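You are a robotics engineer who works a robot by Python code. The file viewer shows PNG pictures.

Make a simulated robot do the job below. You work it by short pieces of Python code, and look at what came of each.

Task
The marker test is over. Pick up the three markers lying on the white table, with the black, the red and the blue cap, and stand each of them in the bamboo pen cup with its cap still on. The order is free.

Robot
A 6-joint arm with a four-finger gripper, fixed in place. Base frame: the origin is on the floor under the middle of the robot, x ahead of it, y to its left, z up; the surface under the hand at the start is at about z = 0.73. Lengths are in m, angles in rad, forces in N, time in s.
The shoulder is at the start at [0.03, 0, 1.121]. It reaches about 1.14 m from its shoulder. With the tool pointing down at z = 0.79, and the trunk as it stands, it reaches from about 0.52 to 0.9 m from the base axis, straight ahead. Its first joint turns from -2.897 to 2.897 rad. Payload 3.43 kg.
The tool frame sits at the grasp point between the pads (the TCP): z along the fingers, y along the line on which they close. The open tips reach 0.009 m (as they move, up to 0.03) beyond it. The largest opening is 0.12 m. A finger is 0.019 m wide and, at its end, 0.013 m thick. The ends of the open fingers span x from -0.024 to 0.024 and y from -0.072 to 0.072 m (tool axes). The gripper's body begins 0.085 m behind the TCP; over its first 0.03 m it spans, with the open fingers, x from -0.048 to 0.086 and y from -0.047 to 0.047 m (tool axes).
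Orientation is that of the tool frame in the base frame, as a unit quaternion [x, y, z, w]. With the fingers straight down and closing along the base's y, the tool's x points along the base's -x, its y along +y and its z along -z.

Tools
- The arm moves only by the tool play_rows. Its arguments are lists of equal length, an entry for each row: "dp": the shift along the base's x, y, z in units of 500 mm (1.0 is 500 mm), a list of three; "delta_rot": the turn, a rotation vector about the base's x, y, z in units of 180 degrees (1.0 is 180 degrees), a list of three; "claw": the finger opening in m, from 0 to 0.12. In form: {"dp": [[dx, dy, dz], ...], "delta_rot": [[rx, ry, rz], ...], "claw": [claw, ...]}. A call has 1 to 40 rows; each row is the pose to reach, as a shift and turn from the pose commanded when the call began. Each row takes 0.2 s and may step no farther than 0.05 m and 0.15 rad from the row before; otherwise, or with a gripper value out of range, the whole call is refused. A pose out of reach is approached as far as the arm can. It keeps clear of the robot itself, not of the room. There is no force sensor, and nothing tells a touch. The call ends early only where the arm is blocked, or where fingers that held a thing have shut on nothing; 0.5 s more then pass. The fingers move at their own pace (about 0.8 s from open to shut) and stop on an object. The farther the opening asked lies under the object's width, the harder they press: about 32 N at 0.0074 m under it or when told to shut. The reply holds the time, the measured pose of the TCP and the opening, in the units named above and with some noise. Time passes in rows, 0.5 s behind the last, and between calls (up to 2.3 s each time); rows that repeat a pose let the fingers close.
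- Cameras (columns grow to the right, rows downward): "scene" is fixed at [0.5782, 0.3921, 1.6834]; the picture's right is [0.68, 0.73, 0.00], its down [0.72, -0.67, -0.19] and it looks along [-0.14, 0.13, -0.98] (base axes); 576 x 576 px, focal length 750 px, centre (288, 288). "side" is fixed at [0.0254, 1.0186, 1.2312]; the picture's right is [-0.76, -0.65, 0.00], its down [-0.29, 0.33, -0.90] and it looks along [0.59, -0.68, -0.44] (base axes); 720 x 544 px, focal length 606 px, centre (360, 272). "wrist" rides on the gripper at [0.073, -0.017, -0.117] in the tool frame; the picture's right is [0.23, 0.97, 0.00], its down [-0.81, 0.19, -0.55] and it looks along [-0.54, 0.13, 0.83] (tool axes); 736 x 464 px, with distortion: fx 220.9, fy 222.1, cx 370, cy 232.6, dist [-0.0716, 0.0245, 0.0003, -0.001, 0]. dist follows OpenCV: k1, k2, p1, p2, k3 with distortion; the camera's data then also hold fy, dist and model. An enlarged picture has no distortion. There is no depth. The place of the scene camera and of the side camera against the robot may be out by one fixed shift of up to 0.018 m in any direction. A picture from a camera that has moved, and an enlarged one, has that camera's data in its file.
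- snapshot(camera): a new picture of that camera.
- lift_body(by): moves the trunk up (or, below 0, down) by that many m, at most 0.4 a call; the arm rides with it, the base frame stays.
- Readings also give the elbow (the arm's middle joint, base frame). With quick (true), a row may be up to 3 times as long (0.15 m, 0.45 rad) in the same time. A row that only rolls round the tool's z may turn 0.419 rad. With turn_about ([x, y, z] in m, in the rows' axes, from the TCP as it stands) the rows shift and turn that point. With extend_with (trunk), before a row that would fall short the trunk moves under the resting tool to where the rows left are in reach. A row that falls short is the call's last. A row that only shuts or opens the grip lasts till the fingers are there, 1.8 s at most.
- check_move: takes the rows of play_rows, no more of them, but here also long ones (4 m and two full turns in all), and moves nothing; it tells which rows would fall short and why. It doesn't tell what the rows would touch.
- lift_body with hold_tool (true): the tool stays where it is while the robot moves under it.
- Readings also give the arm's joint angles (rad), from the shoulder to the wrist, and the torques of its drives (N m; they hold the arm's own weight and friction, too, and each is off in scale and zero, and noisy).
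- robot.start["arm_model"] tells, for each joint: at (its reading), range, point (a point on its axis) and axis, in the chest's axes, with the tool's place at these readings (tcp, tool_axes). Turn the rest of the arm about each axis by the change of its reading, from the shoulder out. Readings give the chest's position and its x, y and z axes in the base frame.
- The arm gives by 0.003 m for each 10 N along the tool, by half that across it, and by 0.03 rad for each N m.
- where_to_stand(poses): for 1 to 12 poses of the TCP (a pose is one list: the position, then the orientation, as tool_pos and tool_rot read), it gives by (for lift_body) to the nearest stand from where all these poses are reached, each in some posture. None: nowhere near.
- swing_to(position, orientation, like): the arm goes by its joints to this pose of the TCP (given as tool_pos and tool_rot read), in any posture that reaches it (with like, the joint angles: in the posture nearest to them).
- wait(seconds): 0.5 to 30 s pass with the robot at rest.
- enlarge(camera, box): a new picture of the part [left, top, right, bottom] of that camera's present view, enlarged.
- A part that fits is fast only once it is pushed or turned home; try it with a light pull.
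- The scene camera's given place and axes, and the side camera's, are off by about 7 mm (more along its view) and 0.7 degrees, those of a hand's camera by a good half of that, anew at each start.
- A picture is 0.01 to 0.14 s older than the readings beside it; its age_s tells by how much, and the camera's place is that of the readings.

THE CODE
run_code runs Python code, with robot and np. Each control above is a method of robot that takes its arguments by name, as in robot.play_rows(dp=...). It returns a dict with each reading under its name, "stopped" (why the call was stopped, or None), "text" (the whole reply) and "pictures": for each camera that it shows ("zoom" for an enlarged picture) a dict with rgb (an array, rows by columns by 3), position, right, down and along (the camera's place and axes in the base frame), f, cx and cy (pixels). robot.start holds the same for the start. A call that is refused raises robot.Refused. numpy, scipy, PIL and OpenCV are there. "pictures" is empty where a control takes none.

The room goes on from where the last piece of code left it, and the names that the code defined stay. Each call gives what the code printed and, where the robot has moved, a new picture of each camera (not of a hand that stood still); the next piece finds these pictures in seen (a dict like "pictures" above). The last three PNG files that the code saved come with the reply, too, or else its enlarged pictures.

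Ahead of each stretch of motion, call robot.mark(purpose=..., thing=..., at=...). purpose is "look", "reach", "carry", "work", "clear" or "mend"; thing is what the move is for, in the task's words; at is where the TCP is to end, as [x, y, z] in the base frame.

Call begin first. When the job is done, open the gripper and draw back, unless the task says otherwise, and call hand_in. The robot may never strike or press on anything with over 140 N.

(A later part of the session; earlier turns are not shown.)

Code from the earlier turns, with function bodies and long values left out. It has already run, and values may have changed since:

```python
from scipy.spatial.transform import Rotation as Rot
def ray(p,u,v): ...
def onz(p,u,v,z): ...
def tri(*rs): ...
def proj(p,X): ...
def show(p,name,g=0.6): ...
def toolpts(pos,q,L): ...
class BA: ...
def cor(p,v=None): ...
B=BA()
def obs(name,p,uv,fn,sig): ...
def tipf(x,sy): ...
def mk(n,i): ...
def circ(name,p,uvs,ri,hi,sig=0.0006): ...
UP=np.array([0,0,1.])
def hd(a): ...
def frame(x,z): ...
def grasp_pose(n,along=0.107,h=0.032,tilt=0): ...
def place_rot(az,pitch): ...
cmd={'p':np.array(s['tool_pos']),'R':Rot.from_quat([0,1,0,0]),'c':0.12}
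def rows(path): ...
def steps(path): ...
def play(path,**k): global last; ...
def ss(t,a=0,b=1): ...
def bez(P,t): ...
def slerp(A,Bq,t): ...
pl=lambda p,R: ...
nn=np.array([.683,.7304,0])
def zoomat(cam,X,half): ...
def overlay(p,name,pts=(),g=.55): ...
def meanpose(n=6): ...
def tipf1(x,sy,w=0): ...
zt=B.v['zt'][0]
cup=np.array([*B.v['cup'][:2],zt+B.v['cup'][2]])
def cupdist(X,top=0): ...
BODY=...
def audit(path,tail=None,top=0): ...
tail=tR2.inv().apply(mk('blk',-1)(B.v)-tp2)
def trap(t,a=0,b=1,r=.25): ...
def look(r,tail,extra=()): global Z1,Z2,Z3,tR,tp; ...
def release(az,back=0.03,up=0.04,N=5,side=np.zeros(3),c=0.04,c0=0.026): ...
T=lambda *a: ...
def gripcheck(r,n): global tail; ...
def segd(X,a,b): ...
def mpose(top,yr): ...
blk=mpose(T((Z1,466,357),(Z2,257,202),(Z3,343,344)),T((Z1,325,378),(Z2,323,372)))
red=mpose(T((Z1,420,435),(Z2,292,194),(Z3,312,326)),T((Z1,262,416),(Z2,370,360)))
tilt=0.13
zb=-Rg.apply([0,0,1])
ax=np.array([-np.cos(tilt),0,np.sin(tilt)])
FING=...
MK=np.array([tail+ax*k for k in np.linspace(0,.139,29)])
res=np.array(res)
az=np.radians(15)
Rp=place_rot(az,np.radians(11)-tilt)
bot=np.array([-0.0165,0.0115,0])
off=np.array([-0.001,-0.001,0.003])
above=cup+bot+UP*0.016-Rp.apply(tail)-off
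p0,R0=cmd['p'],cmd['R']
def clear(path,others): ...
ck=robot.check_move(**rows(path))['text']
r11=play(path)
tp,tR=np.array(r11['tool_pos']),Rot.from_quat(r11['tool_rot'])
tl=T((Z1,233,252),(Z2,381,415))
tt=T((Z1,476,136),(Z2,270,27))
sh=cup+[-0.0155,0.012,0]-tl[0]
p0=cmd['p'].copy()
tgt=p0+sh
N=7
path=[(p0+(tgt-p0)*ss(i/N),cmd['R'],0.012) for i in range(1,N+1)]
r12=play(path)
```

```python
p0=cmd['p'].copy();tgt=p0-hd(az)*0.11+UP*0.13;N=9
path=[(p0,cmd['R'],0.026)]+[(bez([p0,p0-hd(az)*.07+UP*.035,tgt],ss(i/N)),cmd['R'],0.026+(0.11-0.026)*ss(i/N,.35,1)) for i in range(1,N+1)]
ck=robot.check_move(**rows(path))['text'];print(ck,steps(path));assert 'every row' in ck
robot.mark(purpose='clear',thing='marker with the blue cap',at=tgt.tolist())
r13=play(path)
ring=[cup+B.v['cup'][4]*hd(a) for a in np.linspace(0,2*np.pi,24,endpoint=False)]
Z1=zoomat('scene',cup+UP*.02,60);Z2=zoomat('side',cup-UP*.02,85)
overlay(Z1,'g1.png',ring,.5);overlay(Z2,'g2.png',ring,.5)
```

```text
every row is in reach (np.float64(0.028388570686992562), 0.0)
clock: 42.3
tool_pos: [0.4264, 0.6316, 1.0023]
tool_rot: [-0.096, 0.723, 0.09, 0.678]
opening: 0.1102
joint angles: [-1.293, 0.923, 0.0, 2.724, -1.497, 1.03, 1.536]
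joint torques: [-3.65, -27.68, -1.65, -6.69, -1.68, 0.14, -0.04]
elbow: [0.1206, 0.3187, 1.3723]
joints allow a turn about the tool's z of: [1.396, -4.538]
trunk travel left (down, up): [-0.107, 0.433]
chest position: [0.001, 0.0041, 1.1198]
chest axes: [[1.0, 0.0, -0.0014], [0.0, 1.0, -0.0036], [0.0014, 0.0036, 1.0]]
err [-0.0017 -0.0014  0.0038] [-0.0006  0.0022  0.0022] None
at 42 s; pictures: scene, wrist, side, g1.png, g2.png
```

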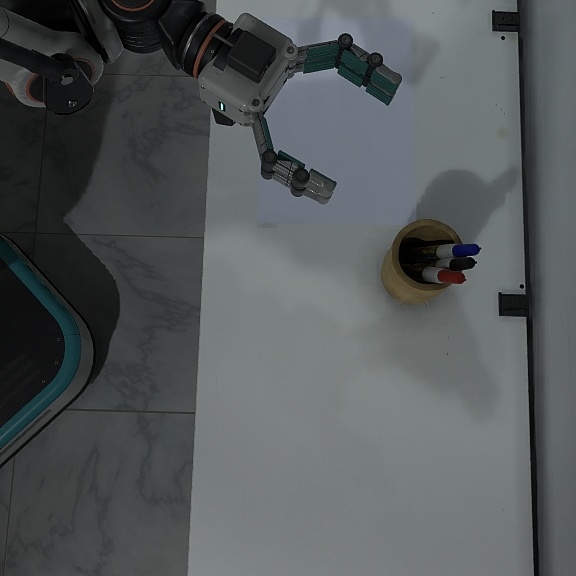

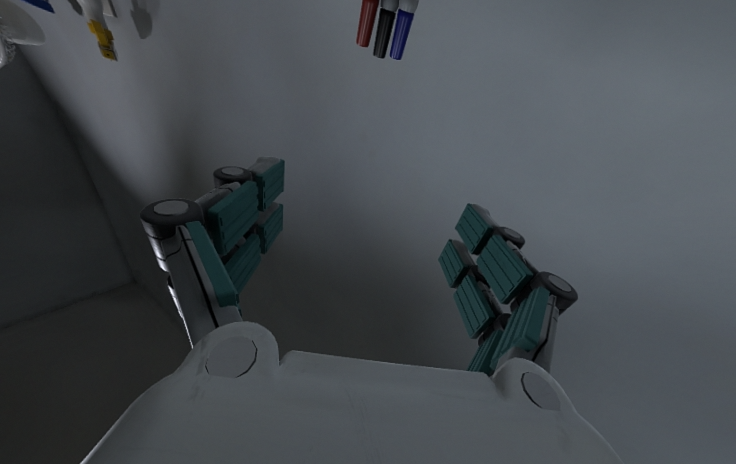

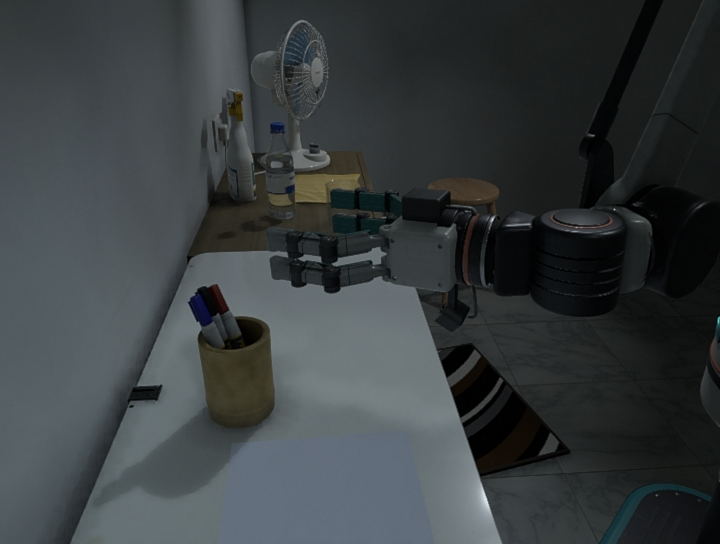

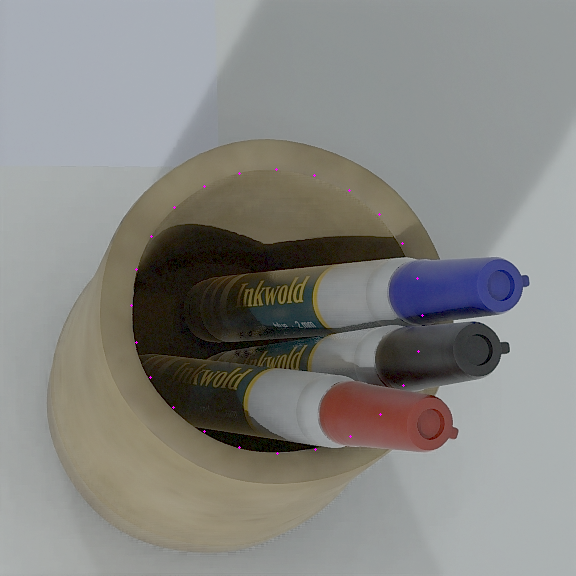

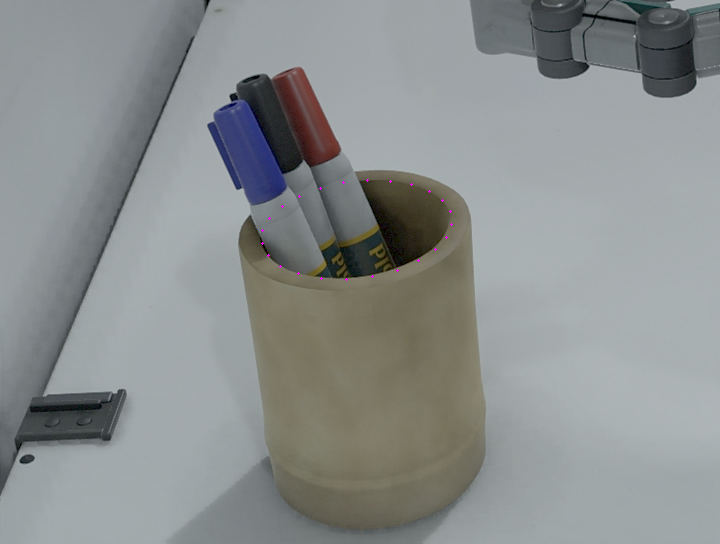

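```python
for n,a,b,c,d_ in(('blue',(501,285),(229,106),(418,290),(268,195)),('black',(479,349),(252,79),(403,354),(286,164)),('red',(430,423),(288,72),(347,414),(324,155))):
    t=T((Z1,*a),(Z2,*b))[0];j=T((Z1,*c),(Z2,*d_))[0];u=(j-t)/np.linalg.norm(j-t)
    print(n,'top',t-cup,'bottom',t+0.1393*u-cup,'lean',np.degrees(np.arccos(-u[2])).round(1),'cap len',np.linalg.norm(j-t).round(4))
```

```text
blue top [0.033  0.0263 0.0504] bottom [-0.0155  0.014  -0.0796] lean 21.1 cap len 0.0365
black top [0.0399 0.011  0.0532] bottom [-0.0043  0.0002 -0.0785] lean 19.1 cap len 0.0352
red top [ 0.0442 -0.0076  0.0475] bottom [-0.0124 -0.0175 -0.0794] lean 24.3 cap len 0.0352
at 42 s; pictures: none, as the robot has not moved
```

Request:
hand_in()

```text
Handed in.
```

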